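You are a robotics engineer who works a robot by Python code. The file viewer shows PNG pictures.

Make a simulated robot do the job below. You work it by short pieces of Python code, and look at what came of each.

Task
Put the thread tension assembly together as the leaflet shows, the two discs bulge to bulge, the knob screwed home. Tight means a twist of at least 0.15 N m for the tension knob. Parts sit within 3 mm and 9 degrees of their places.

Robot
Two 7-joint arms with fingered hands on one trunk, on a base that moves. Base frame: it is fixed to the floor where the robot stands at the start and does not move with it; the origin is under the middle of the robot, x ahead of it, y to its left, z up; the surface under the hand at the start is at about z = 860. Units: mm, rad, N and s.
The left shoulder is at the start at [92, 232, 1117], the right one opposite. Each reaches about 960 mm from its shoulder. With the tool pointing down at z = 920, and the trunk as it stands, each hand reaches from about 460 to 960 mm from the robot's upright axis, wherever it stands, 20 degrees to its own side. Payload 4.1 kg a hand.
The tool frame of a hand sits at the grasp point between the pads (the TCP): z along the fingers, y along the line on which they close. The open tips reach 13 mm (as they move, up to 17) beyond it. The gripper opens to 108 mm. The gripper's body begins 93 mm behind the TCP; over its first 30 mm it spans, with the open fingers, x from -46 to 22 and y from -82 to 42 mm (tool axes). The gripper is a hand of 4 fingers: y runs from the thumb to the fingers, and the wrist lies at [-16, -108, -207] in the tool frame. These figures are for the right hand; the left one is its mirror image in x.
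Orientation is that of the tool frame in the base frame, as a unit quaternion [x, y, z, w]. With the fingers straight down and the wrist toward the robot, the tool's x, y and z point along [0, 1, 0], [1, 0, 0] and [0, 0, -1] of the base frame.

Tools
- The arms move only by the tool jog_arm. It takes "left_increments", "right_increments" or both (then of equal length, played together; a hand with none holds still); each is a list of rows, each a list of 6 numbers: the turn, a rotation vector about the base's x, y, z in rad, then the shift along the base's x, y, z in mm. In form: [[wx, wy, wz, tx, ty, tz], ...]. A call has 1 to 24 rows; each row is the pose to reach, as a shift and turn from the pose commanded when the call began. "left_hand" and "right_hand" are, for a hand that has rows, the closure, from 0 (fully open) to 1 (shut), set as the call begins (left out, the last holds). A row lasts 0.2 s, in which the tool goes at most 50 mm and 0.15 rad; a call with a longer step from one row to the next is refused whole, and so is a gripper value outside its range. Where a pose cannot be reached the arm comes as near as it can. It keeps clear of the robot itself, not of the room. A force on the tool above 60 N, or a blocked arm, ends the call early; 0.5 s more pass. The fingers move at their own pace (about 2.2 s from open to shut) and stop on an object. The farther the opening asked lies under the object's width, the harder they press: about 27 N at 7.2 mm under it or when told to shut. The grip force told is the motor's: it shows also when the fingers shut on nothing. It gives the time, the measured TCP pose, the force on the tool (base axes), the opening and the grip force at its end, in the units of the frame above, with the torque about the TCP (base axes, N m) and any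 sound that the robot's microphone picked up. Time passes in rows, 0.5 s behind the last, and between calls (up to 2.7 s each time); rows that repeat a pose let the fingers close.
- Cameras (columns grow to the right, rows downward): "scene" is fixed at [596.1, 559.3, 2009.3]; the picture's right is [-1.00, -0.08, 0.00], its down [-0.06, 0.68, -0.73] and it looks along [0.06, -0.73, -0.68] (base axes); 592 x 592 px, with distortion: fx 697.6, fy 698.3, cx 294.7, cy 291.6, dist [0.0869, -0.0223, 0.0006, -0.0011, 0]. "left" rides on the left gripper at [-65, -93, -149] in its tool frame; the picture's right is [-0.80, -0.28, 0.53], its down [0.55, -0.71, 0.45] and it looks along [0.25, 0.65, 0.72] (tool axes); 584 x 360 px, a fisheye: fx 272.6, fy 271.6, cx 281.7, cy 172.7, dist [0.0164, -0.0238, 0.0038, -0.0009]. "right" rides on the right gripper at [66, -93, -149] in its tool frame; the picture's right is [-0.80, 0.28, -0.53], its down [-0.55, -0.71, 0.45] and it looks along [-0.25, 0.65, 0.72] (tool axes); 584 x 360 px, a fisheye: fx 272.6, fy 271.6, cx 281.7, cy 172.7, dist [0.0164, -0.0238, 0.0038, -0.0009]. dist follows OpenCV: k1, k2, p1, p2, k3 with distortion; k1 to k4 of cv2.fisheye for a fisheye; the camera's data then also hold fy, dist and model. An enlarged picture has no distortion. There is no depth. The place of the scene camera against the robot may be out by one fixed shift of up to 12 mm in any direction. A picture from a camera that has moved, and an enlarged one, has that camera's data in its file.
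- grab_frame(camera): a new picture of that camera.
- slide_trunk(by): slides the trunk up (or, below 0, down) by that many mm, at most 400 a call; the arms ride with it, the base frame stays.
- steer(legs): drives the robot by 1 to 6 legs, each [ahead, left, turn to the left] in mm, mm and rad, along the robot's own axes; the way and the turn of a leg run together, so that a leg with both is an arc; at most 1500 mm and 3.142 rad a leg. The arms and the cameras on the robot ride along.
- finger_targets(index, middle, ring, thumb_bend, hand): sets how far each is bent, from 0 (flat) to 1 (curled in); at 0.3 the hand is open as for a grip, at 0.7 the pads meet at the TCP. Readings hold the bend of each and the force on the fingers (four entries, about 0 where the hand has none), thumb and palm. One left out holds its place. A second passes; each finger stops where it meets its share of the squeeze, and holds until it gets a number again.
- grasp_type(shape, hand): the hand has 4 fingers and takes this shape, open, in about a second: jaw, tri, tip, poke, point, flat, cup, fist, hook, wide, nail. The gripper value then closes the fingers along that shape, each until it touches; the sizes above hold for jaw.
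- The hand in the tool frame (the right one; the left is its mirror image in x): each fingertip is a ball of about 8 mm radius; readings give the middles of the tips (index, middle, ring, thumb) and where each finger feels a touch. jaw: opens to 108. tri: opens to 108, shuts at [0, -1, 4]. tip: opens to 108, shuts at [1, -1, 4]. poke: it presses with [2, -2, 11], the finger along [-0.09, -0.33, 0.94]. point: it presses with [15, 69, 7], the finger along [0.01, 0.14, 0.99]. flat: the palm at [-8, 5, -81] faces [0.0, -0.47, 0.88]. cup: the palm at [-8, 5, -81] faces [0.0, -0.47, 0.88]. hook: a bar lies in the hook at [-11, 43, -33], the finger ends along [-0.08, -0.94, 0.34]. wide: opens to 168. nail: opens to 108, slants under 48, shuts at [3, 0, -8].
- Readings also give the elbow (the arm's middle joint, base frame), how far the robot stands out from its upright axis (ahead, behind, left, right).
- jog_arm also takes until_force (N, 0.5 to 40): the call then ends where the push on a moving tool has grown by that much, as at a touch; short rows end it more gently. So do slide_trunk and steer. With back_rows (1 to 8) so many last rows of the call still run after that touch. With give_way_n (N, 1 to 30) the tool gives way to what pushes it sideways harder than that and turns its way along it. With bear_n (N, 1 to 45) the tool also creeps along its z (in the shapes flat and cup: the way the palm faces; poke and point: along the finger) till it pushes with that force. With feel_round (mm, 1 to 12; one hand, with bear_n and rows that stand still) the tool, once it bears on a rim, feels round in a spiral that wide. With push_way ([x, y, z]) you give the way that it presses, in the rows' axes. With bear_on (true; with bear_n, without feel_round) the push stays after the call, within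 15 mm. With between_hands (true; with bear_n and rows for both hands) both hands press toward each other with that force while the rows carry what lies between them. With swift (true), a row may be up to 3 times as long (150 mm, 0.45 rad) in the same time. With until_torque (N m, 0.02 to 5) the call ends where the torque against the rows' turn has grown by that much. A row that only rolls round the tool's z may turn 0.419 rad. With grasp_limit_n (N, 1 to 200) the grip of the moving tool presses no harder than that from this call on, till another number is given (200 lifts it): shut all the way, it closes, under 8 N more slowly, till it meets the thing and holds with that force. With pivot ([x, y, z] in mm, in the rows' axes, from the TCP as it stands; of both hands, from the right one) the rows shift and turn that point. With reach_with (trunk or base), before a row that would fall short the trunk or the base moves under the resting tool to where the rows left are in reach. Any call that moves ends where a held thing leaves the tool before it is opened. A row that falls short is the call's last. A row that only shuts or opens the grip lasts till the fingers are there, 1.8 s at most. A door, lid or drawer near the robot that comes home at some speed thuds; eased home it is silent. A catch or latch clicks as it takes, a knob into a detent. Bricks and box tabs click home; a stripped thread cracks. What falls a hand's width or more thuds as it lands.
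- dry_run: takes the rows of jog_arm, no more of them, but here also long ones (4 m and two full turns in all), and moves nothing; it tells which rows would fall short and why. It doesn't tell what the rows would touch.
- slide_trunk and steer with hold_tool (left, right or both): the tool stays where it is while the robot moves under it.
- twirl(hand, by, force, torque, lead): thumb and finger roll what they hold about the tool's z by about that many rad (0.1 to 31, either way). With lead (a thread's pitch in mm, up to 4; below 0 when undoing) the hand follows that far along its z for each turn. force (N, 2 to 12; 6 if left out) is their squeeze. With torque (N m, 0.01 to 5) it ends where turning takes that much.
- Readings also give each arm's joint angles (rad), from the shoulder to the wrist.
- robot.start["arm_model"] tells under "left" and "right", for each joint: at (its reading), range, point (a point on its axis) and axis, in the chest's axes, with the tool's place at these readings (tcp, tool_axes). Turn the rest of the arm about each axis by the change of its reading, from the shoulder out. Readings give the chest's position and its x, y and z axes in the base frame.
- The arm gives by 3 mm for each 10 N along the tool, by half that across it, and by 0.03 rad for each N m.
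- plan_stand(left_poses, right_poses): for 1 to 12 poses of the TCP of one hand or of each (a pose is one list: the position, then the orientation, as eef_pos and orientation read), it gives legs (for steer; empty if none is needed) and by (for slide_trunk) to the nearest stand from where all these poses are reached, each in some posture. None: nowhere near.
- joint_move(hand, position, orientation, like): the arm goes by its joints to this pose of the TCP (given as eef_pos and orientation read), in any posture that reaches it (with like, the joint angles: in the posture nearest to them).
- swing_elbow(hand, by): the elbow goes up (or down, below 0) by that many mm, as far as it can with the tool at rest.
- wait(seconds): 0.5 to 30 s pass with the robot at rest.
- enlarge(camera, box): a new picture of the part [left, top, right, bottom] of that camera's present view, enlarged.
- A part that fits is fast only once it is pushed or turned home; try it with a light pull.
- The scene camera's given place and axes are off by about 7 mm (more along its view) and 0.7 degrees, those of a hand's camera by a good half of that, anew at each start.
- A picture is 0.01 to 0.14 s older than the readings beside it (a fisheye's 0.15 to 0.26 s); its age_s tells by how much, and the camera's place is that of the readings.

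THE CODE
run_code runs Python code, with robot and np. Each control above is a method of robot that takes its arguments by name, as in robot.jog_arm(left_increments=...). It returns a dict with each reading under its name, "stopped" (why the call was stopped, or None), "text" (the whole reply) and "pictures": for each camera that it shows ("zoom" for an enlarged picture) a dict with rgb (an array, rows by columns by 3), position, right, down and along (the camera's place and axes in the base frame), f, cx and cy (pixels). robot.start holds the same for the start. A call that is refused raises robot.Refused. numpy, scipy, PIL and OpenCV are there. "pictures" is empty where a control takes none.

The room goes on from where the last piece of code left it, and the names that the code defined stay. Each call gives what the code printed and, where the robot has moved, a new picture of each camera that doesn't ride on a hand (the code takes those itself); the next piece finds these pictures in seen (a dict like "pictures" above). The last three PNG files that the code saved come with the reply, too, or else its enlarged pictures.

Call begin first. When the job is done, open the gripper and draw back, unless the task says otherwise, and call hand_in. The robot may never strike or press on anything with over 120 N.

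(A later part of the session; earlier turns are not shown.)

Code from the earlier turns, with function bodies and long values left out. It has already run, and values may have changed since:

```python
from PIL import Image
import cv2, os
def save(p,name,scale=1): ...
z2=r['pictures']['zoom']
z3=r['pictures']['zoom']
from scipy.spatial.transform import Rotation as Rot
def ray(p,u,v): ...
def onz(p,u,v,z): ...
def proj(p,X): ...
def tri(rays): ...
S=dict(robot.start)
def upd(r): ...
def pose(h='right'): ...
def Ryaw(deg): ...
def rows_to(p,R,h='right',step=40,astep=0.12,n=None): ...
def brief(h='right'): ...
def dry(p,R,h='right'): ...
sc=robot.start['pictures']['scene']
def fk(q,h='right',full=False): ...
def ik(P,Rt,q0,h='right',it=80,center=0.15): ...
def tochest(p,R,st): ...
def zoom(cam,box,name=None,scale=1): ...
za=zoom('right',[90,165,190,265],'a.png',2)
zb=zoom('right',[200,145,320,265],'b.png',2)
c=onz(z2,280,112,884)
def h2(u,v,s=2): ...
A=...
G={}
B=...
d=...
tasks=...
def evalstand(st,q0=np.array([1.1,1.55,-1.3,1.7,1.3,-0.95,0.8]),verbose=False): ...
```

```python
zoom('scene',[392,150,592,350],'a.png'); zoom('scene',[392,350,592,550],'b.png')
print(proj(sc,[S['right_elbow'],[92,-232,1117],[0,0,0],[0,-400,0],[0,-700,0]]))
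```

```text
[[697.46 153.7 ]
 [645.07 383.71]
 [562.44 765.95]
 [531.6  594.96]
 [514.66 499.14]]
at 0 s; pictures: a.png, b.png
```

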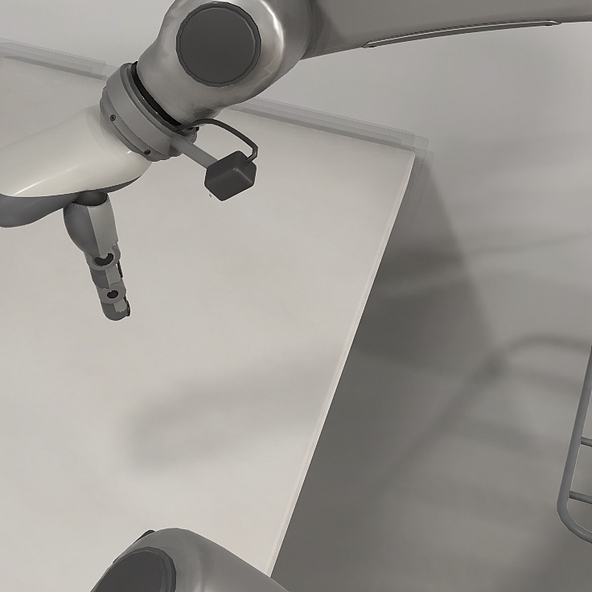

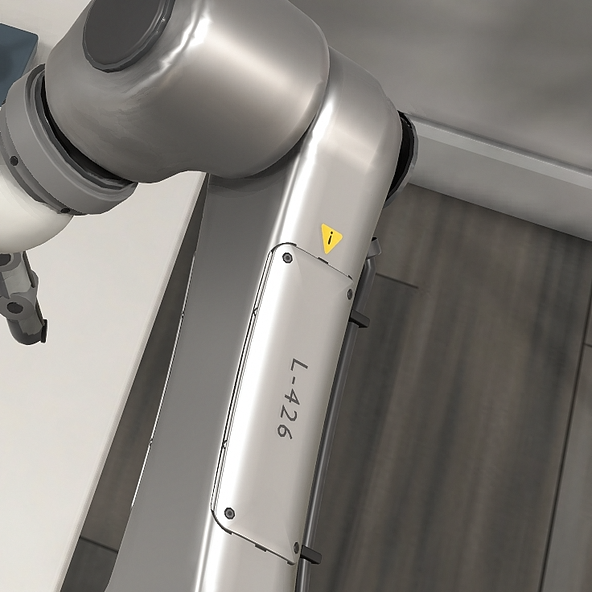

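```python
def camof(p,R,h='right'):
    s=1 if h=='right' else -1
    c=np.array(p)+R.apply([66*s,-93,-149]); 
    return dict(position=c,right=R.apply([-0.80,0.28*s,-0.53*s]),down=R.apply([-0.55*s,-0.71,0.45]),along=R.apply([-0.25*s,0.65,0.72]),f=272.6,fy=271.6,cx=281.7,cy=172.7,dist=[0.0164,-0.0238,0.0038,-0.0009],model='fisheye')
for yaw in (-45,-60,-80):
  for p in ((500,-50,1180),(450,50,1180)):
    R=Ryaw(yaw); c=camof(p,R,'left'); print(yaw,p,proj(c,[[-60,-800,700],[-200,-800,1100],[-200,-500,0]]).ravel(),dry(p,R,'left')[:160])
```

```text
-45 (500, -50, 1180) [585.3   61.7  617.55 -29.63 569.27 226.  ] every row is in reach
left fingertips at the last pose, as now bent (base frame): [[534.0, -99.0, 1176.0], [549.0, -86.0, 1176.0], [561.0, -73.0, 1180.0], [460.
-45 (450, 50, 1180) [566.51  40.3  593.68 -50.15 562.46 204.78] every row is in reach
left fingertips at the last pose, as now bent (base frame): [[484.0, 1.0, 1176.0], [499.0, 14.0, 1176.0], [511.0, 27.0, 1180.0], [410.0, 9
-60 (500, -50, 1180) [528.14  31.64 548.67 -70.17 548.46 189.93] every row is in reach
left fingertips at the last pose, as now bent (base frame): [[520.0, -107.0, 1176.0], [537.0, -98.0, 1176.0], [553.0, -89.0, 1180.0], [473
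-60 (450, 50, 1180) [506.07  17.39 521.37 -80.79 536.44 172.71] every row is in reach
left fingertips at the last pose, as now bent (base frame): [[470.0, -7.0, 1176.0], [487.0, 2.0, 1176.0], [503.0, 11.0, 1180.0], [423.0, 1
-80 (500, -50, 1180) [447.36  19.18 448.69 -85.54 507.99 156.59] every row is in reach
left fingertips at the last pose, as now bent (base frame): [[499.0, -111.0, 1176.0], [518.0, -109.0, 1176.0], [536.0, -105.0, 1180.0], [4
-80 (450, 50, 1180) [423.8   13.39 421.25 -85.92 491.36 145.83] every row is in reach
left fingertips at the last pose, as now bent (base frame): [[449.0, -11.0, 1176.0], [468.0, -9.0, 1176.0], [486.0, -5.0, 1180.0], [444.0,
at 0 s; pictures: scene
```

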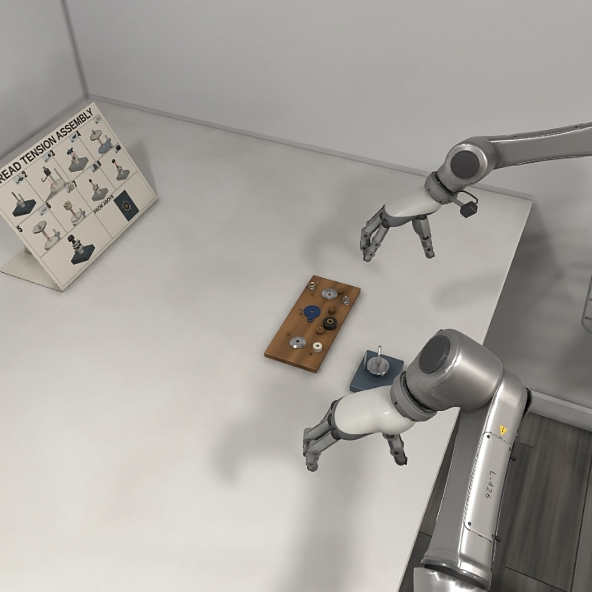

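```python
def go(p,R=None,h='right',step=40,astep=0.12,n=None,check=True,quiet=False,**kw):
    rows=rows_to(p,R,h,step,astep,n)
    if len(rows)>24: rows=rows_to(p,R,h,n=24)
    if check:
        t=robot.dry_run(**{h+'_increments':rows})['text']
        if not t.startswith('every row is in reach'):
            print('DRY:',t); raise RuntimeError('not in reach')
    r=upd(robot.jog_arm(**{h+'_increments':rows},**kw))
    if not quiet: brief(h)
    return r
def frame(cam,name=None,scale=1.5):
    p=robot.grab_frame(camera=cam)['pictures'][cam]
    if name: save(p,name,scale)
    return p
R=Rot.from_rotvec(np.radians(20)*np.array([-1,0,0]))*Ryaw(-85)
print(dry((500,-80,1180),R,'left')[:200])
r=go((500,-80,1180),R,'left'); print(r['text'])
pl=frame('left','a.png',2)
```

```text
every row is in reach
left fingertips at the last pose, as now bent (base frame): [[494.0, -138.0, 1197.0], [513.0, -138.0, 1197.0], [531.0, -135.0, 1200.0], [500.0, -22.0, 1157.0]]
left t 3.1 p [ 500.7  -81.4 1178. ] rpy [ -2.09 -20.33 -84.85] F [0.0, -0.4, 0.4] T [0.01, 0.03, 0.02] open 107.9 g 0.0 stop None
time: 3.1
left_eef_pos: [500.7, -81.4, 1178.0]
left_orientation: [0.983, 0.041, -0.01, 0.177]
left_force: [0.0, -0.4, 0.4]
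left_torque: [0.01, 0.03, 0.02]
left_opening: 107.9
left_gripper_force: 0.0
left_shape: jaw
left_bend: [0.3, 0.3, 0.3, 0.3]
left_finger forces: [0.0, 0.0, 0.0, 0.0, 0.1, 0.0]
left_fingertips: [[-8.9, 61.1, 3.8], [10.1, 61.8, 4.2], [28.5, 62.2, -0.5], [7.6, -60.7, 1.6]]
left_joint angles: [1.415, 0.667, -0.527, 2.04, 1.698, -1.225, 0.236]
left_elbow: [455.2, 360.0, 1121.6]
right_eef_pos: [479.5, -514.3, 1119.6]
right_orientation: [0.707, 0.707, -0.001, -0.002]
right_force: [0.6, -0.3, -0.4]
right_torque: [-0.01, -0.01, -0.02]
right_opening: 107.9
right_gripper_force: 0.0
right_shape: jaw
right_bend: [0.3, 0.3, 0.3, 0.3]
right_finger forces: [0.0, 0.0, 0.0, 0.0, 0.0, 0.1]
right_fingertips: [[8.8, 60.7, 4.1], [-10.1, 62.1, 4.3], [-27.9, 62.1, 0.6], [-7.1, -61.5, 1.9]]
right_joint angles: [0.236, 2.56, -0.672, 1.84, -0.288, 0.604, 2.588]
right_elbow: [46.5, -466.9, 1407.7]
left joints allow a turn about the tool's z of: [2.967, -3.491]
trunk travel left (down, up): [-600.0, 340.0]
robot x, y, heading: [0.9, 1.7, 0.002]
stands out: [561.0, 289.0, 435.0, 644.0]
chest position: [3.0, -1.4, 1094.5]
chest axes: [[1.0, 0.0001, -0.0033], [0.0, 1.0, 0.0014], [0.0033, -0.0014, 1.0]]
at 3 s; pictures: scene, a.png
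```

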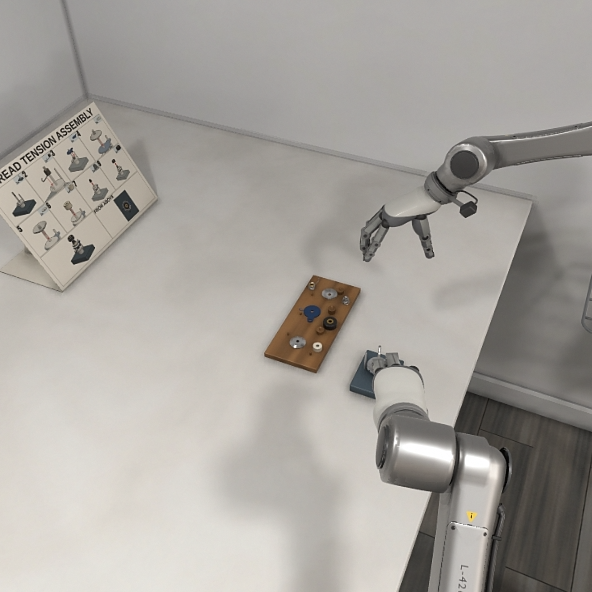

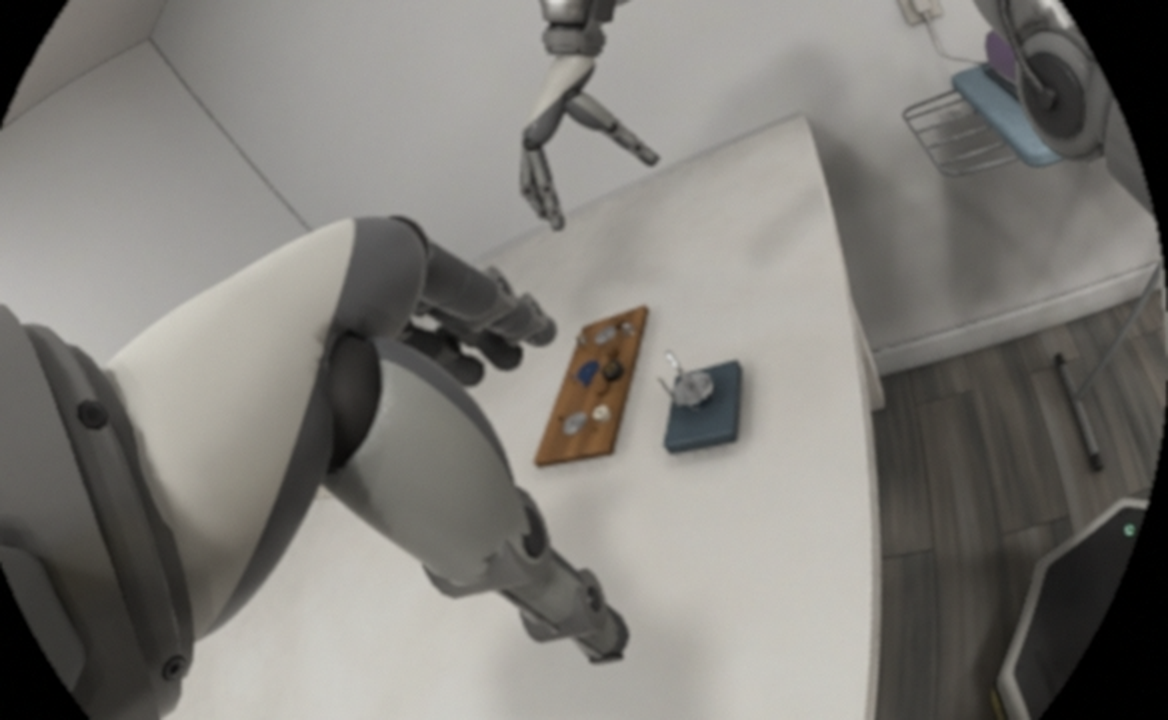

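```python
def tab(X): X=np.array(X); c,s=np.cos(np.radians(-19)),np.sin(np.radians(-19)); return np.array([c*X[0]+s*X[1],-s*X[0]+c*X[1],X[2]])
X,res=tri([ray(pl,945/2,173/2),ray(sc,583,326)]); print(X,res,tab(X))
zb_=X[2]
for uv in ((1097,467),(1058,355)): X=onz(pl,uv[0]/2,uv[1]/2,10); print('foot',X,tab(X))
for uv in ((905,112),(953,78),(1030,166),(1000,80)): X=onz(pl,uv[0]/2,uv[1]/2,zb_); print('top',X,tab(X))
for uv in ((1145,502),(1045,562),(998,680)): X=onz(pl,uv[0]/2,uv[1]/2,300); print('robot base',X,tab(X))
zoom('left',[440,0,584,144],'a.png',1.5)
```

```text
[  16.33 -653.36  824.9 ] [np.float64(4.05488523784551), np.float64(4.054885237845613)] [ 228.15 -612.45  824.9 ]
foot [-217.03 -445.82   10.  ] [ -60.07 -492.19   10.  ]
foot [-355.94 -797.65   10.  ] [ -76.86 -870.07   10.  ]
top [ -89.7  -910.53  824.9 ] [ 211.63 -890.13  824.9 ]
top [-258.31 -938.51  824.9 ] [  61.31 -971.47  824.9 ]
top [ -89.96 -544.99  824.9 ] [  92.37 -544.59  824.9 ]
top [-302.64 -824.89  824.9 ] [ -17.59 -878.48  824.9 ]
robot base [-111.39 -205.14  300.  ] [ -38.54 -230.23  300.  ]
robot base [ 123.18 -240.56  300.  ] [ 194.79 -187.35  300.  ]
robot base [287.11 -96.9  300.  ] [303.02   1.85 300.  ]
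at 3 s; pictures: a.png
```

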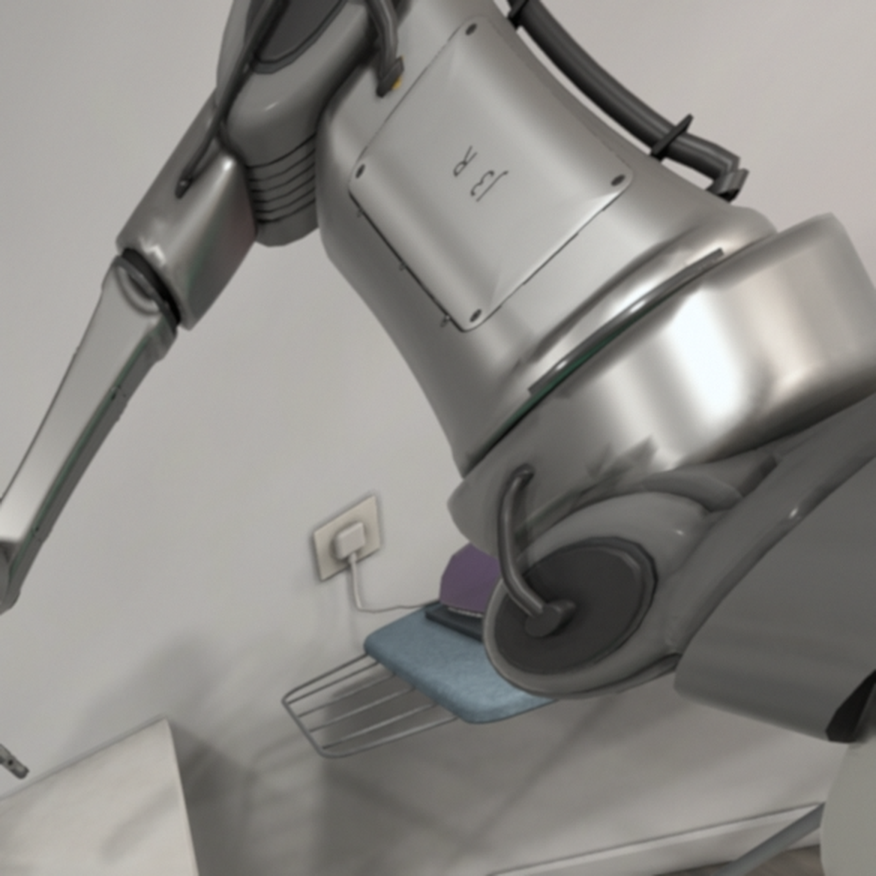

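```python
o=evalstand((-29,-85,-19,1093),verbose=True)
if o.min()>0.15:
    r=upd(robot.steer(legs=[[0,0,-0.332],[0,-90,0]])); print(r['text'])
```

```text
(652, -589, 888) 50 [ 1.33  0.72 -0.91  0.82  1.81 -1.31 -0.92] 0.69 0.0
(652, -589, 1000) 50 [ 1.5   0.74 -0.93  0.74  1.87 -1.44 -0.88] 0.56 0.0
(657, -668, 890) 0 [ 1.26  0.92 -1.11  1.17  1.38 -0.95  0.19] 1.06 0.0
(657, -668, 890) 20 [ 1.28  0.83 -0.97  0.93  1.64 -1.08 -0.42] 0.89 0.0
(678, -492, 888) 0 [ 1.31  0.81 -1.2   1.46  1.11 -1.01  0.69] 0.99 0.0
(575, -624, 890) 0 [ 1.18  1.16 -1.15  1.67  1.24 -0.92  0.53] 0.85 0.0
(506, -412, 1000) -85 [ 2.14  0.77 -1.94  1.96  1.71 -1.56  2.57] 0.43 0.0
(506, -412, 925) -85 [ 1.98  0.73 -1.93  1.99  1.57 -1.54  2.68] 0.32 0.0
(506, -412, 925) -55 [ 1.78  0.91 -1.74  2.16  1.18 -1.53  2.28] 0.35 0.0
(506, -412, 1000) -55 [ 1.96  0.95 -1.75  2.14  1.35 -1.52  2.2 ] 0.37 0.0
(506, -412, 970) -20 [ 1.57  1.09 -1.42  2.23  1.04 -1.36  1.59] 0.28 0.0
(506, -412, 970) 20 [ 1.34  1.16 -1.14  2.15  1.28 -1.06  0.7 ] 0.36 0.0
time: 5.9
left_eef_pos: [416.2, -321.2, 1178.3]
left_orientation: [0.977, -0.121, -0.039, 0.173]
left_force: [0.4, 0.0, 0.4]
left_torque: [-0.01, 0.01, 0.0]
left_opening: 107.9
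left_gripper_force: 0.1
left_shape: jaw
left_bend: [0.3, 0.3, 0.3, 0.3]
left_finger forces: [0.0, 0.1, 0.0, 0.0, 0.0, 0.1]
left_fingertips: [[-8.9, 61.1, 3.8], [10.1, 61.8, 4.2], [28.5, 62.2, -0.5], [7.6, -60.7, 1.6]]
left_joint angles: [1.415, 0.668, -0.525, 2.044, 1.698, -1.227, 0.239]
left_elbow: [520.6, 107.8, 1119.4]
right_eef_pos: [257.4, -726.5, 1118.6]
right_orientation: [0.815, 0.58, 0.0, 0.0]
right_force: [0.2, -0.3, -0.1]
right_torque: [0.01, 0.0, -0.03]
right_opening: 107.9
right_gripper_force: 0.0
right_shape: jaw
right_bend: [0.3, 0.3, 0.3, 0.3]
right_finger forces: [0.0, 0.0, 0.0, 0.0, 0.0, 0.1]
right_fingertips: [[8.8, 60.7, 4.1], [-10.1, 62.1, 4.3], [-27.9, 62.1, 0.6], [-7.1, -61.5, 1.9]]
right_joint angles: [0.237, 2.562, -0.672, 1.841, -0.288, 0.604, 2.588]
right_elbow: [-137.1, -541.8, 1405.0]
trunk travel left (down, up): [-602.0, 338.0]
robot x, y, heading: [-31.2, -84.9, -0.33]
stands out: [560.0, 289.0, 437.0, 643.0]
chest position: [-26.8, -86.1, 1093.5]
chest axes: [[0.9453, -0.3262, -0.0031], [0.3262, 0.9453, 0.001], [0.0026, -0.002, 1.0]]
at 6 s; pictures: scene
```

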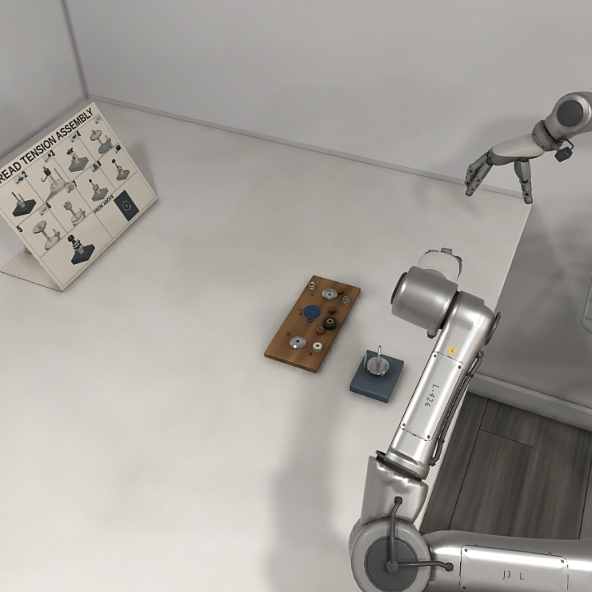

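```python
def chest():
    return np.array(S['chest position']),np.array(S['chest axes']).T
def toch(p,R):
    c,A=chest(); return A.T@(np.array(p,float)-c),A.T@R.as_matrix()
def fkw(q,h='right'):
    c,A=chest(); P,Rt,pts,axs=fk(q,h,True); return c+A@P,A@Rt,c+pts@A.T
print(fkw(S['right_joint angles'])[0],S['right_eef_pos'],fkw(S['left_joint angles'],'left')[0],S['left_eef_pos'])
def Rlt(yaw,tilt):
    return Ryaw(yaw)*Rot.from_rotvec([-np.radians(tilt),0,0])
print((Rlt(-104,20)*pose('left')[1].inv()).magnitude())
for yaw,tilt in ((-100,20),(-90,30),(-80,30),(-80,45),(-70,40)):
    R=Rlt(yaw,tilt); cam=np.array([650,-160,1035.]); p=cam-R.apply([-65,-93,-149])
    c=camof(p,R,'left'); q,e,mg=ik(*toch(p,R),S['left_joint angles'],'left')
    print(yaw,tilt,p,proj(c,[[506,-412,975],[506,-412,918]]).ravel(),q,round(e,3),round(mg,2),fkw(q,'left')[2][3],fkw(q,'left')[2][5])
qT,e,mg=ik(*toch((560,-620,1130),Ryaw(0)),[1.3,1.0,-1.15,1.5,1.3,-1.0,0.5]); print(qT,e,mg)
q0=np.array(S['right_joint angles'])
for s in np.linspace(0,1,9):
    P,Rt,pts=fkw(q0+(qT-q0)*s); print(round(s,2),P,pts[3],pts[5])
```

```text
[ 252.16 -722.88 1120.39] [257.4, -726.5, 1118.6] [ 413.12 -318.44 1179.74] [416.2, -321.2, 1178.3]
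0.03575438815714476
-100 20 [ 689.99 -307.54  926.79] [371.55  21.4  396.81  66.33] [ 1.16  0.56 -0.63  1.28  1.72 -1.17 -0.7 ] 0.0 0.84 [ 503.68  101.52 1007.77] [ 735.84 -140.5  1084.21]
-90 30 [ 715.   -315.04  952.46] [440.3   38.78 463.78  87.06] [ 1.07  0.54 -0.51  1.35  1.61 -1.02 -0.59] 0.0 0.94 [494.69 111.55 978.45] [ 731.15 -117.87 1077.54]
-80 30 [ 740.93 -301.4   952.46] [482.49  20.15 504.52  71.65] [ 1.05  0.59 -0.57  1.42  1.46 -0.89 -0.38] 0.0 0.99 [493.59 131.83 977.14] [ 722.6  -104.42 1077.54]
-80 45 [ 743.73 -317.23  995.4 ] [519.01  73.06 541.78 125.21] [ 0.98  0.52 -0.4   1.44  1.51 -0.78 -0.52] 0.0 0.92 [481.35 121.01 945.59] [ 720.94  -94.99 1065.19]
-70 40 [ 768.2  -294.71  980.64] [546.67  36.93 568.36  92.63] [ 0.98  0.61 -0.55  1.5   1.26 -0.67 -0.19] 0.0 1.01 [484.77 148.53 957.77] [ 709.54  -86.32 1069.57]
[ 1.64  1.24 -1.18  1.57  1.61 -1.23  0.4 ] 8.908151009447927e-16 0.7796686881499737
0.0 [ 252.16 -722.88 1120.39] [-138.32 -537.69 1403.77] [ 144.49 -702.76 1327.32]
0.12 [ 305.2  -766.89 1179.1 ] [-168.66 -580.02 1358.25] [ 127.47 -739.68 1329.04]
0.25 [ 336.55 -821.57 1226.31] [-175.78 -620.98 1308.47] [ 126.86 -773.68 1318.75]
0.38 [ 361.32 -873.22 1242.42] [-159.48 -657.62 1261.37] [ 147.25 -799.7  1302.27]
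0.5 [ 396.44 -902.26 1225.37] [-122.11 -686.68 1223.29] [ 189.4  -811.94 1286.91]
0.62 [ 447.45 -891.07 1188.96] [ -68.21 -704.88 1199.21] [ 249.61 -804.8  1279.66]
0.75 [ 503.97 -832.81 1152.74] [  -4.01 -709.37 1192.15] [ 320.21 -773.99 1285.33]
0.88 [ 546.75 -735.78 1131.36] [  63.34 -698.06 1202.88] [ 391.1  -717.5  1305.28]
1.0 [ 560.01 -620.01 1130.02] [ 126.59 -669.87 1229.79] [ 451.77 -636.23 1336.98]
at 6 s; pictures: none, as the robot has not moved
```

```python
r=go((715,-220,1100),Rlt(-90,30),'left'); print(S['left_joint angles'],S['left_elbow'])
r=upd(robot.joint_move(hand='right',position=[560,-620,1130],orientation=list(Ryaw(0).as_quat()),like=list(map(float,qT)))); print(r['text'])
```

```text
left t 8.7 p [ 716.8 -218.4 1099.5] rpy [  0.13 -29.55 -90.03] F [0.1, -0.7, 0.2] T [-0.01, 0.01, -0.01] open 107.9 g 0.2 stop None
[1.169, 0.761, -0.372, 1.468, 1.751, -1.211, -0.447] [506.6, 175.9, 1050.8]
time: 12.9
left_eef_pos: [717.2, -218.2, 1099.4]
left_orientation: [0.966, 0.0, 0.001, 0.259]
left_force: [0.3, -0.2, -0.8]
left_torque: [-0.01, 0.02, 0.01]
left_opening: 107.9
left_gripper_force: 0.0
left_shape: jaw
left_bend: [0.3, 0.3, 0.3, 0.3]
left_finger forces: [0.1, 0.1, 0.0, 0.0, 0.0, 0.0]
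left_fingertips: [[-8.9, 61.1, 3.8], [10.1, 61.8, 4.2], [28.5, 62.2, -0.5], [7.6, -60.7, 1.6]]
left_joint angles: [1.169, 0.764, -0.368, 1.475, 1.751, -1.21, -0.443]
left_elbow: [508.7, 180.0, 1047.4]
right_eef_pos: [560.8, -619.8, 1130.0]
right_orientation: [0.706, 0.708, 0.001, 0.002]
right_force: [-0.4, -0.4, -0.5]
right_torque: [0.0, 0.01, -0.01]
right_opening: 108.0
right_gripper_force: 0.0
right_shape: jaw
right_bend: [0.3, 0.3, 0.3, 0.3]
right_finger forces: [0.0, 0.0, 0.1, 0.0, 0.0, 0.0]
right_fingertips: [[8.8, 60.7, 4.1], [-10.1, 62.1, 4.3], [-27.9, 62.1, 0.6], [-7.1, -61.5, 1.9]]
right_joint angles: [1.604, 1.248, -1.117, 1.593, 1.587, -1.255, 0.419]
right_elbow: [121.4, -676.3, 1220.2]
trunk travel left (down, up): [-602.0, 338.0]
robot x, y, heading: [-31.2, -84.7, -0.33]
stands out: [815.0, 289.0, 506.0, 580.0]
chest position: [-24.1, -85.9, 1092.1]
chest axes: [[0.9453, -0.3261, -0.0049], [0.3261, 0.9453, 0.0004], [0.0045, -0.002, 1.0]]
at 13 s; pictures: scene
```

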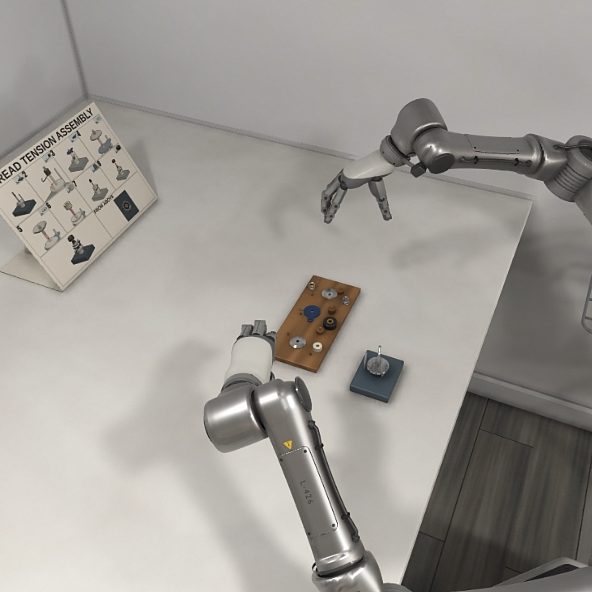

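```python
r=go((715,-300,960),Rlt(-90,30),'left'); print(S['left_joint angles'],S['left_elbow'])
r=upd(robot.grasp_type(shape='nail',hand='right'))
def hand(c,h='right',n=1,**kw):
    r=upd(robot.jog_arm(**{h+'_increments':[[0,0,0,0,0,0]]*n,h+'_hand':c},**kw)); return r
def fing(h='right'):
    print('open',S[h+'_opening'],'g',S[h+'_gripper_force'],'tips',S[h+'_fingertips'],'bend',S[h+'_bend'],'ff',S[h+'_finger forces'])
fing()
for c in (0.4,0.55,0.65,0.75,0.85):
    hand(c); print(c); fing()
frame('right','a.png',2); frame('left','b.png',2)
zoom('scene',[300,120,420,240],'c.png',1.5)
```

```text
left t 14.5 p [ 713.2 -302.2  960.8] rpy [ -0.13 -29.8  -89.97] F [-0.1, 0.0, -0.3] T [0.02, 0.03, -0.02] open 107.9 g 0.1 stop None
[1.047, 0.578, -0.49, 1.421, 1.606, -1.031, -0.552] [494.8, 126.4, 981.0]
open 104.8 g 0.0 tips [[-0.1, 60.9, 2.5], [-10.7, -3.4, -49.8], [-27.3, -7.6, -55.7], [-7.1, -61.5, 1.9]] bend [0.3, 0.92, 0.92, 0.31] ff [0.0, 0.0, 0.0, 0.0, 0.1, 0.0]
0.4
open 68.2 g 11.8 tips [[1.1, 29.0, 3.3], [-9.6, -3.8, -53.6], [-26.6, -8.0, -61.8], [-1.3, -29.2, -0.4]] bend [0.56, 0.95, 0.97, 0.49] ff [0.0, 0.0, 0.1, 0.1, 0.1, 0.1]
0.55
open 48.1 g 0.0 tips [[-0.1, 31.7, -7.0], [-10.0, -4.7, -51.2], [-27.3, -7.7, -59.6], [-2.1, -32.7, -9.5]] bend [0.57, 0.93, 0.95, 0.27] ff [0.0, 0.0, 0.0, 0.0, 0.0, 0.1]
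0.65
open 37.9 g 0.0 tips [[1.4, 27.1, -7.4], [-10.5, -3.7, -49.9], [-27.2, -8.2, -59.7], [-1.6, -28.0, -8.3]] bend [0.63, 0.93, 0.95, 0.28] ff [0.1, 0.0, 0.0, 0.0, 0.0, 0.1]
0.75
open 26.1 g 0.0 tips [[2.0, 20.5, -8.3], [-9.2, -4.3, -51.0], [-27.2, -7.1, -60.4], [-0.2, -20.9, -9.7]] bend [0.7, 0.93, 0.95, 0.31] ff [0.0, 0.0, 0.0, 0.0, 0.1, 0.1]
0.85
open 14.1 g 0.0 tips [[2.0, 14.8, -7.1], [-9.2, -4.3, -51.0], [-28.0, -6.6, -60.4], [0.7, -15.0, -8.8]] bend [0.72, 0.93, 0.95, 0.3] ff [0.0, 0.0, 0.1, 0.0, 0.0, 0.1]
at 22 s; pictures: scene, a.png, b.png, c.png
```

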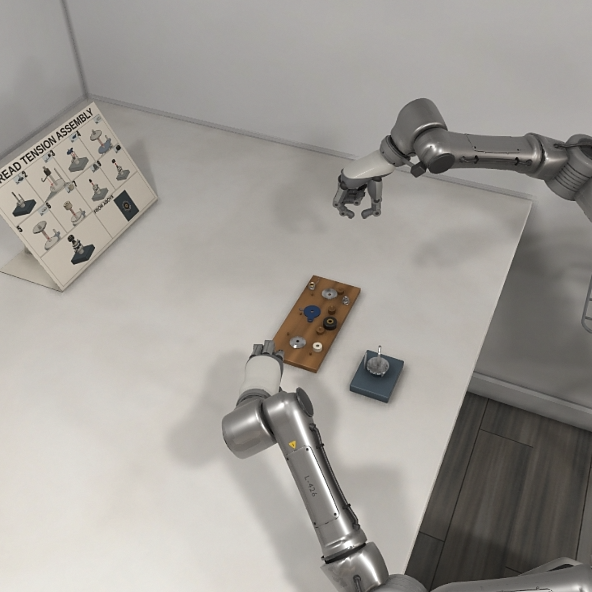

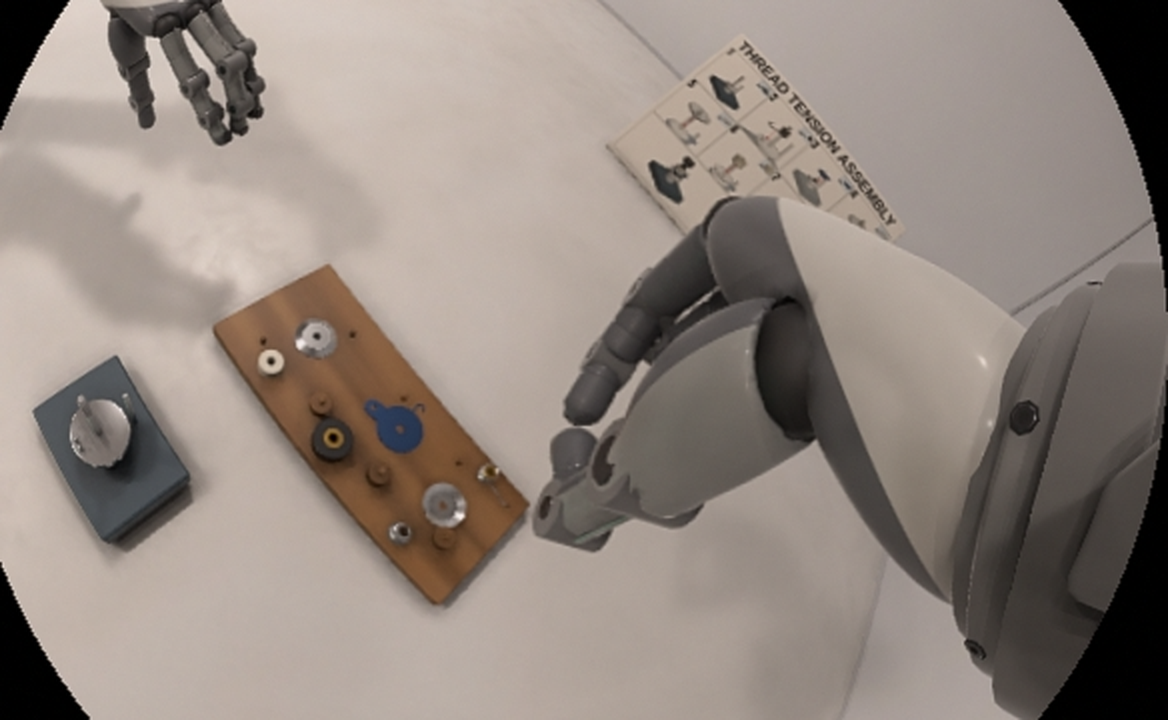

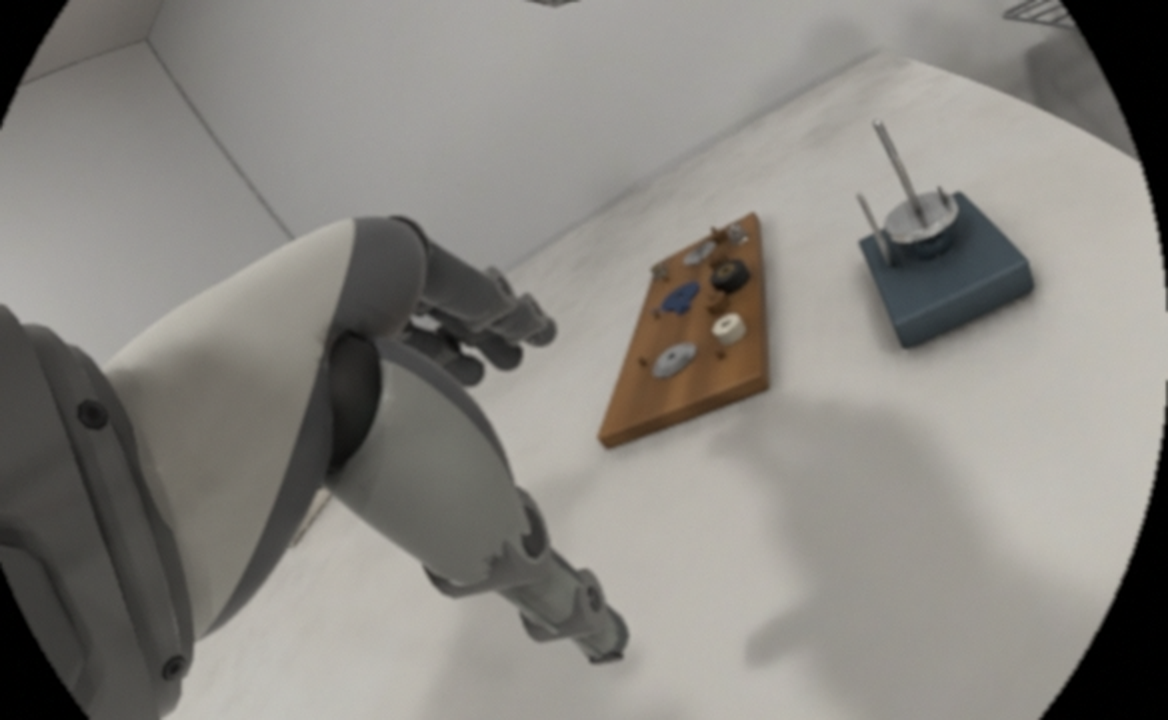

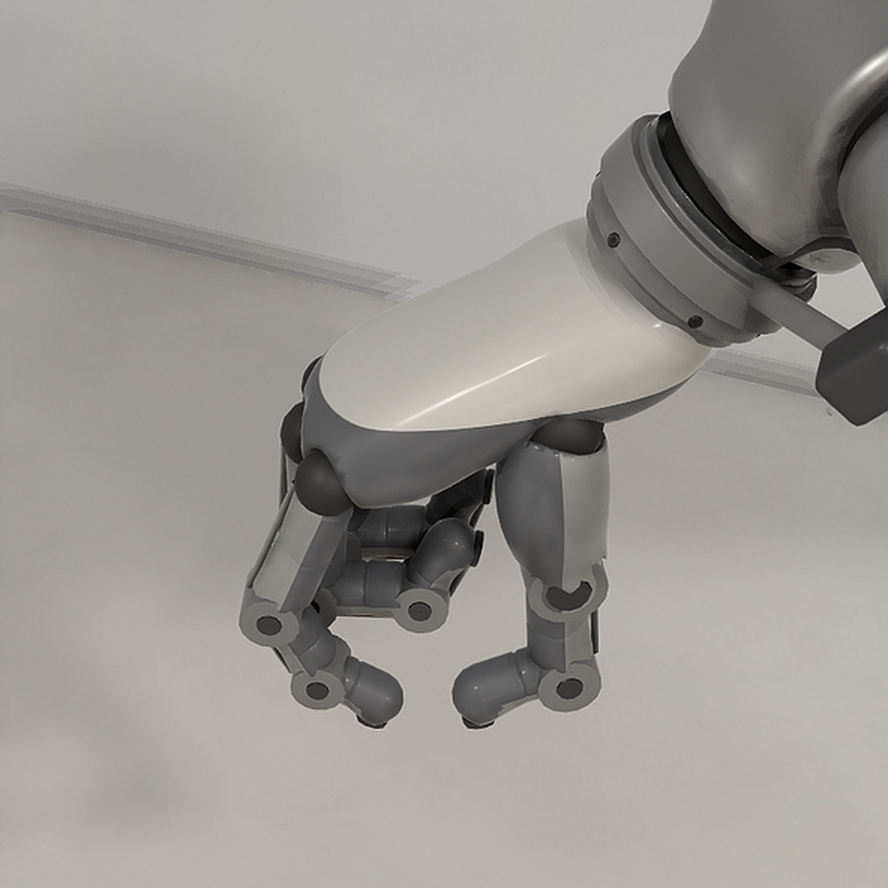

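```python
CAL={'right':np.zeros(6),'left':np.zeros(6),'scene':np.zeros(6)}
def settle(t=0.5): return upd(robot.wait(seconds=t))
def corr(p,cal=None):
    cam=p['cam']; c=CAL[cam] if cal is None else cal
    Rt=p['Rt']; dR=Rt*Rot.from_rotvec(c[3:])*Rt.inv()
    q=dict(p); q['position']=np.array(p['position'])+Rt.apply(c[:3])
    for k in('right','down','along'): q[k]=dR.apply(np.array(p[k]))
    return q
def tag(p,cam):
    p=dict(p); p['cam']=cam
    if cam=='scene': p['Rt']=Rot.identity(); p['Pt']=np.zeros(3)
    else: p['Pt'],p['Rt']=pose(cam)
    p['rp']=pose('right')
    return p
RAW={}
def raw(cam):
    p=tag(robot.grab_frame(camera=cam)['pictures'][cam],cam); RAW[cam]=p; return p
def look(cam,X,size=70,name=None,scale=1.5,fresh=True):
    p=corr(raw(cam) if fresh else RAW[cam]); u,v=proj(p,X)[0]
    d=np.linalg.norm(np.array(X)-p['position']); hw=max(size/2/d*p['f'],8)
    H,W=p['rgb'].shape[:2]
    u=np.clip(u,hw,W-hw); v=np.clip(v,hw,H-hw)
    z=tag(zoom(cam,[u-hw,v-hw,u+hw,v+hw]),cam)
    if name: save(z,name,scale)
    return z
def sheet(ims,name,cols=None,size=None):
    ims=[np.asarray(i['rgb'] if isinstance(i,dict) else i).astype(np.uint8) for i in ims]
    size=size or 584; cols=cols or len(ims)
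    ims=[cv2.resize(i,(size,size),interpolation=cv2.INTER_CUBIC) for i in ims]
    while len(ims)%cols: ims.append(np.zeros_like(ims[0]))
    Image.fromarray(np.vstack([np.hstack(ims[i:i+cols]) for i in range(0,len(ims),cols)])).save(name)
hand(0.85)
VIEWS=[]
def view(feats,size=80):
    settle(); p=raw('right'); out={}
    for n in feats:
        u,v=proj(corr(p),G[n])[0]
        if 25<u<560 and 25<v<335: out[n]=look('right',G[n],size,fresh=False)
    VIEWS.append(out); return out
FE=['posttop','plate','knob','spacer','discA','discB','chk','cone']
ims=[]
go((640,-640,1010),Ryaw(0)); v=view(FE); print(list(v)); ims+=list(v.values())
sheet(ims,'a.png',4,400); save(RAW['right'],'b.png',1.5)
```

```text
right t 23.3 p [ 637.2 -638.5 1010.8] rpy [ 0.24  0.24 -0.24] F [-0.2, 1.1, 0.3] T [-0.02, 0.02, -0.02] open 14.8 g 0.0 stop None
['plate', 'knob', 'spacer', 'discA', 'discB', 'chk', 'cone']
at 24 s; pictures: scene, a.png, b.png
```

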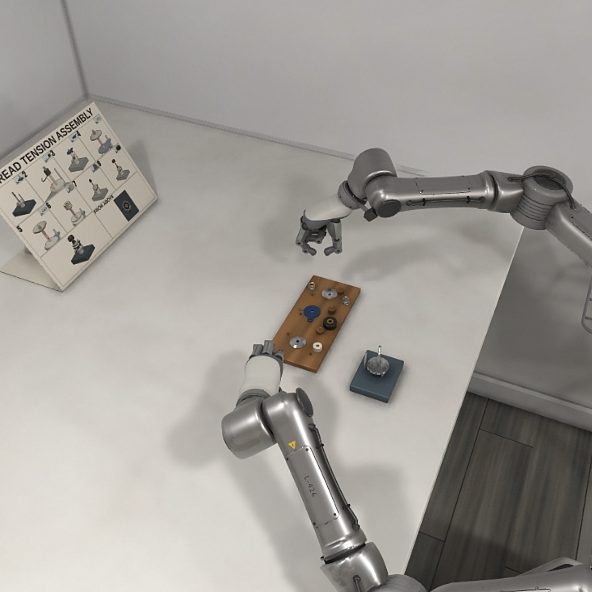

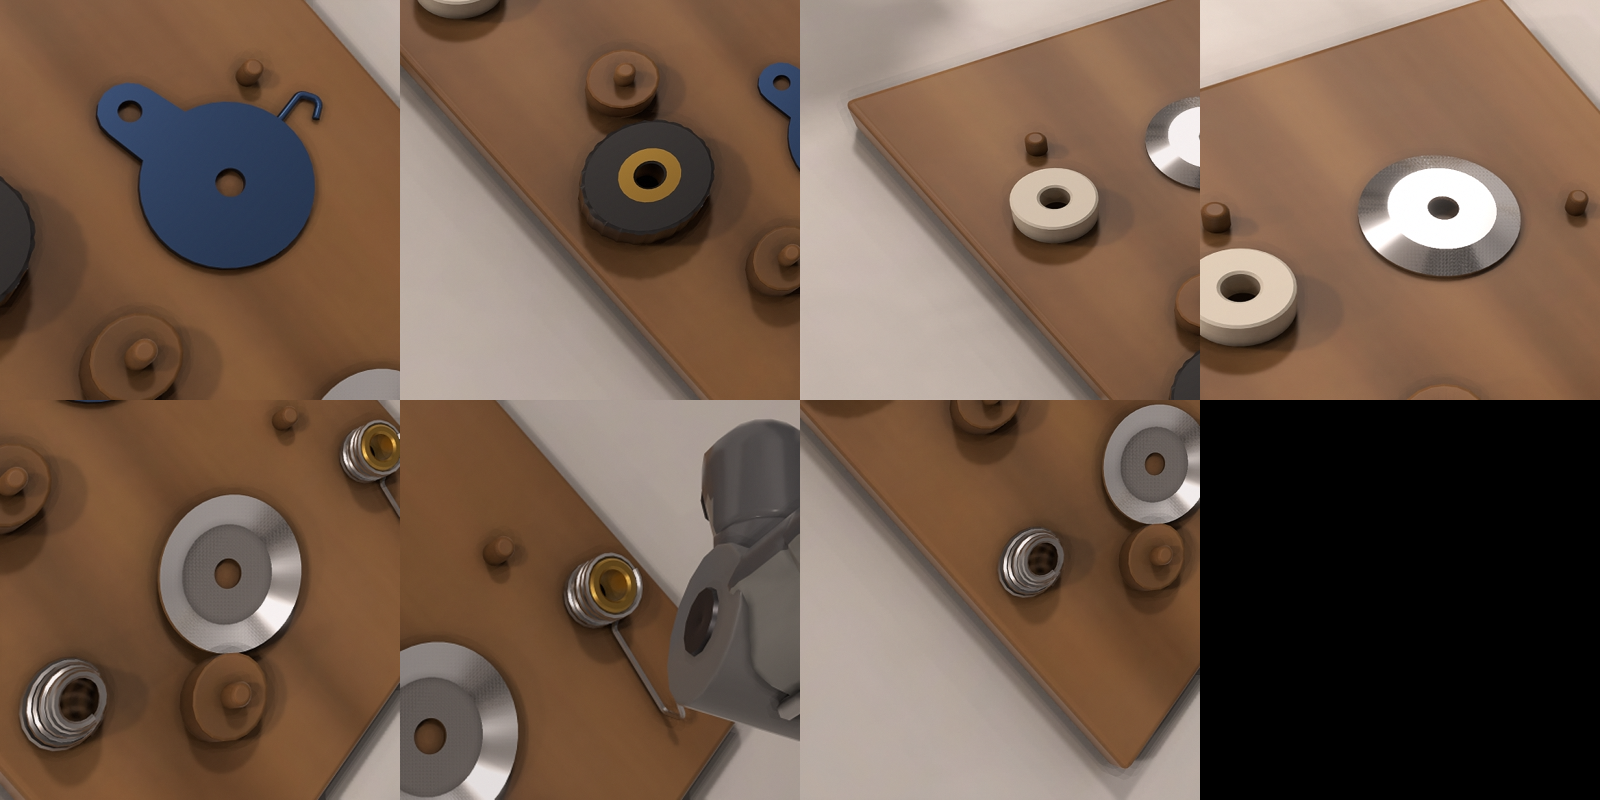

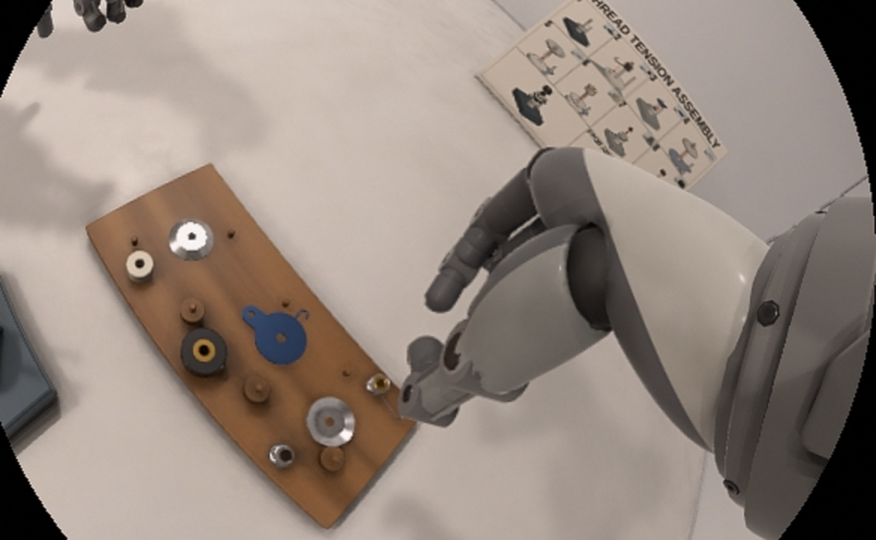

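```python
ims=[]
for p,yaw in (((700,-620,990),45),((640,-690,980),-30),((640,-680,1000),-75),((560,-560,1060),-75),((540,-480,1060),-30),((600,-470,1060),20),((570,-520,1050),0)):
    go(p,Ryaw(yaw)); v=view(FE); print(list(v),S['right_joint angles'],S['right_elbow']); ims.append(cv2.resize(RAW['right']['rgb'],(438,270)))
ims.append(np.zeros_like(ims[0]))
Image.fromarray(np.vstack([np.hstack(ims[:4]),np.hstack(ims[4:])])).save('a.png')
```

```text
DRY: right hand would fall short: row 6, 7 (row 6: the arm is stretched; short by 6.0 mm and 0.052 rad; no clear posture reaches the last pose from here; it does with the base 100.0 mm ahead and 0.0 to the left; it does with the tool turned by [0.0, -0.524, 0.0] rad about the base axes; with reach_with the robot looks for a place from which the rows are in reach)
right fingertips at the last pose, as now bent (base frame): [[711.0, -608.0, 996.0], [705.0, -629.0, 1040.0], [716.0, -644.0, 1049.0], [689.0, -632.0, 998.0]]
Traceback (most recent call last):
  File "code19", line 4, in <module>
    go(p,Ryaw(yaw)); v=view(FE); print(list(v),S['right_joint angles'],S['right_elbow']); ims.append(cv2.resize(RAW['right']['rgb'],(438,270)))
    ~~^^^^^^^^^^^^^
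  File "code12", line 8, in go
    print('DRY:',t); raise RuntimeError('not in reach')
                     ^^^^^^^^^^^^^^^^^^^^^^^^^^^^^^^^^^
RuntimeError: not in reach
at 24 s; pictures: scene
```

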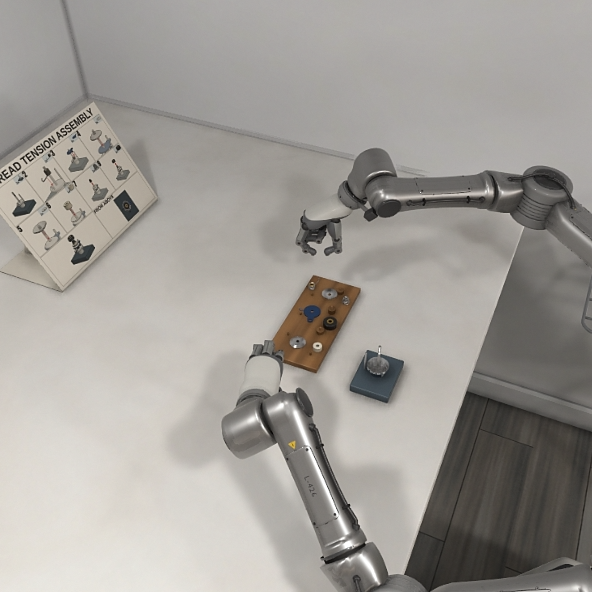

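```python
ims=[]
for p,yaw in (((665,-590,980),40),((640,-690,980),-30),((610,-690,1000),-75),((540,-570,1060),-75),((530,-490,1060),-30),((590,-470,1060),20),((570,-520,1050),0)):
    go(p,Ryaw(yaw)); v=view(FE); print(list(v),S['right_joint angles'],S['right_elbow']); ims.append(cv2.resize(RAW['right']['rgb'],(438,270)))
ims.append(np.zeros_like(ims[0]))
Image.fromarray(np.vstack([np.hstack(ims[:4]),np.hstack(ims[4:])])).save('a.png')
```

```text
right t 25.4 p [ 667.9 -590.   980.5] rpy [-0.36 -0.04 40.35] F [0.9, 0.1, -0.1] T [0.0, 0.06, -0.01] open 14.8 g 0.1 stop None
['plate', 'knob', 'spacer', 'discA', 'discB', 'chk', 'cone'] [1.449, 0.815, -0.995, 0.948, 1.827, -1.269, -0.635] [252.3, -602.8, 1141.8]
right t 28.4 p [ 638.9 -690.5  979.5] rpy [  0.26  -0.02 -30.1 ] F [-0.8, -0.3, 0.9] T [-0.03, -0.01, 0.0] open 14.8 g 0.1 stop None
['plate', 'knob', 'discA', 'discB', 'chk', 'cone'] [1.445, 1.044, -1.292, 1.363, 1.18, -1.134, 0.925] [188.2, -655.0, 1155.3]
right t 30.7 p [ 609.9 -688.4  999.7] rpy [ -0.21   0.14 -75.18] F [0.5, 0.8, -0.2] T [0.02, 0.0, 0.0] open 14.8 g 0.1 stop None
['plate', 'discB', 'chk', 'cone'] [1.532, 0.951, -1.358, 1.342, 1.087, -1.621, 1.665] [221.6, -628.8, 1174.4]
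right t 32.4 p [ 539.2 -570.9 1058.7] rpy [  0.2   -0.26 -74.94] F [0.8, 0.6, 0.1] T [-0.03, -0.01, 0.04] open 14.8 g 0.0 stop None
['plate', 'knob', 'spacer', 'discA', 'discB', 'chk', 'cone'] [1.721, 1.061, -1.419, 1.805, 1.299, -1.82, 2.0] [188.2, -633.5, 1235.4]
right t 34.6 p [ 528.9 -489.7 1060. ] rpy [ -0.43  -0.28 -29.9 ] F [0.3, -0.3, 0.5] T [0.02, 0.01, 0.02] open 14.8 g 0.2 stop None
['posttop', 'plate', 'knob', 'spacer', 'discA', 'discB', 'chk', 'cone'] [1.676, 1.171, -1.332, 2.066, 1.236, -1.461, 1.482] [153.8, -654.6, 1234.0]
right t 37.2 p [ 592.2 -470.1 1060.1] rpy [ 0.36 -0.31 19.95] F [0.0, -0.2, 0.3] T [0.02, 0.01, 0.0] open 14.8 g 0.1 stop None
['posttop', 'plate', 'knob', 'spacer', 'discA', 'chk'] [1.593, 1.096, -1.203, 1.745, 1.602, -1.075, 0.377] [178.1, -651.8, 1206.5]
right t 38.7 p [ 569.2 -520.7 1050.5] rpy [ 0.41  0.08 -0.16] F [0.4, 0.7, -0.2] T [-0.02, -0.01, -0.01] open 14.8 g 0.1 stop None
['posttop', 'plate', 'knob', 'spacer', 'discA', 'discB', 'chk', 'cone'] [1.599, 1.199, -1.281, 1.854, 1.417, -1.115, 0.763] [143.5, -670.0, 1213.0]
at 39 s; pictures: scene, a.png
```

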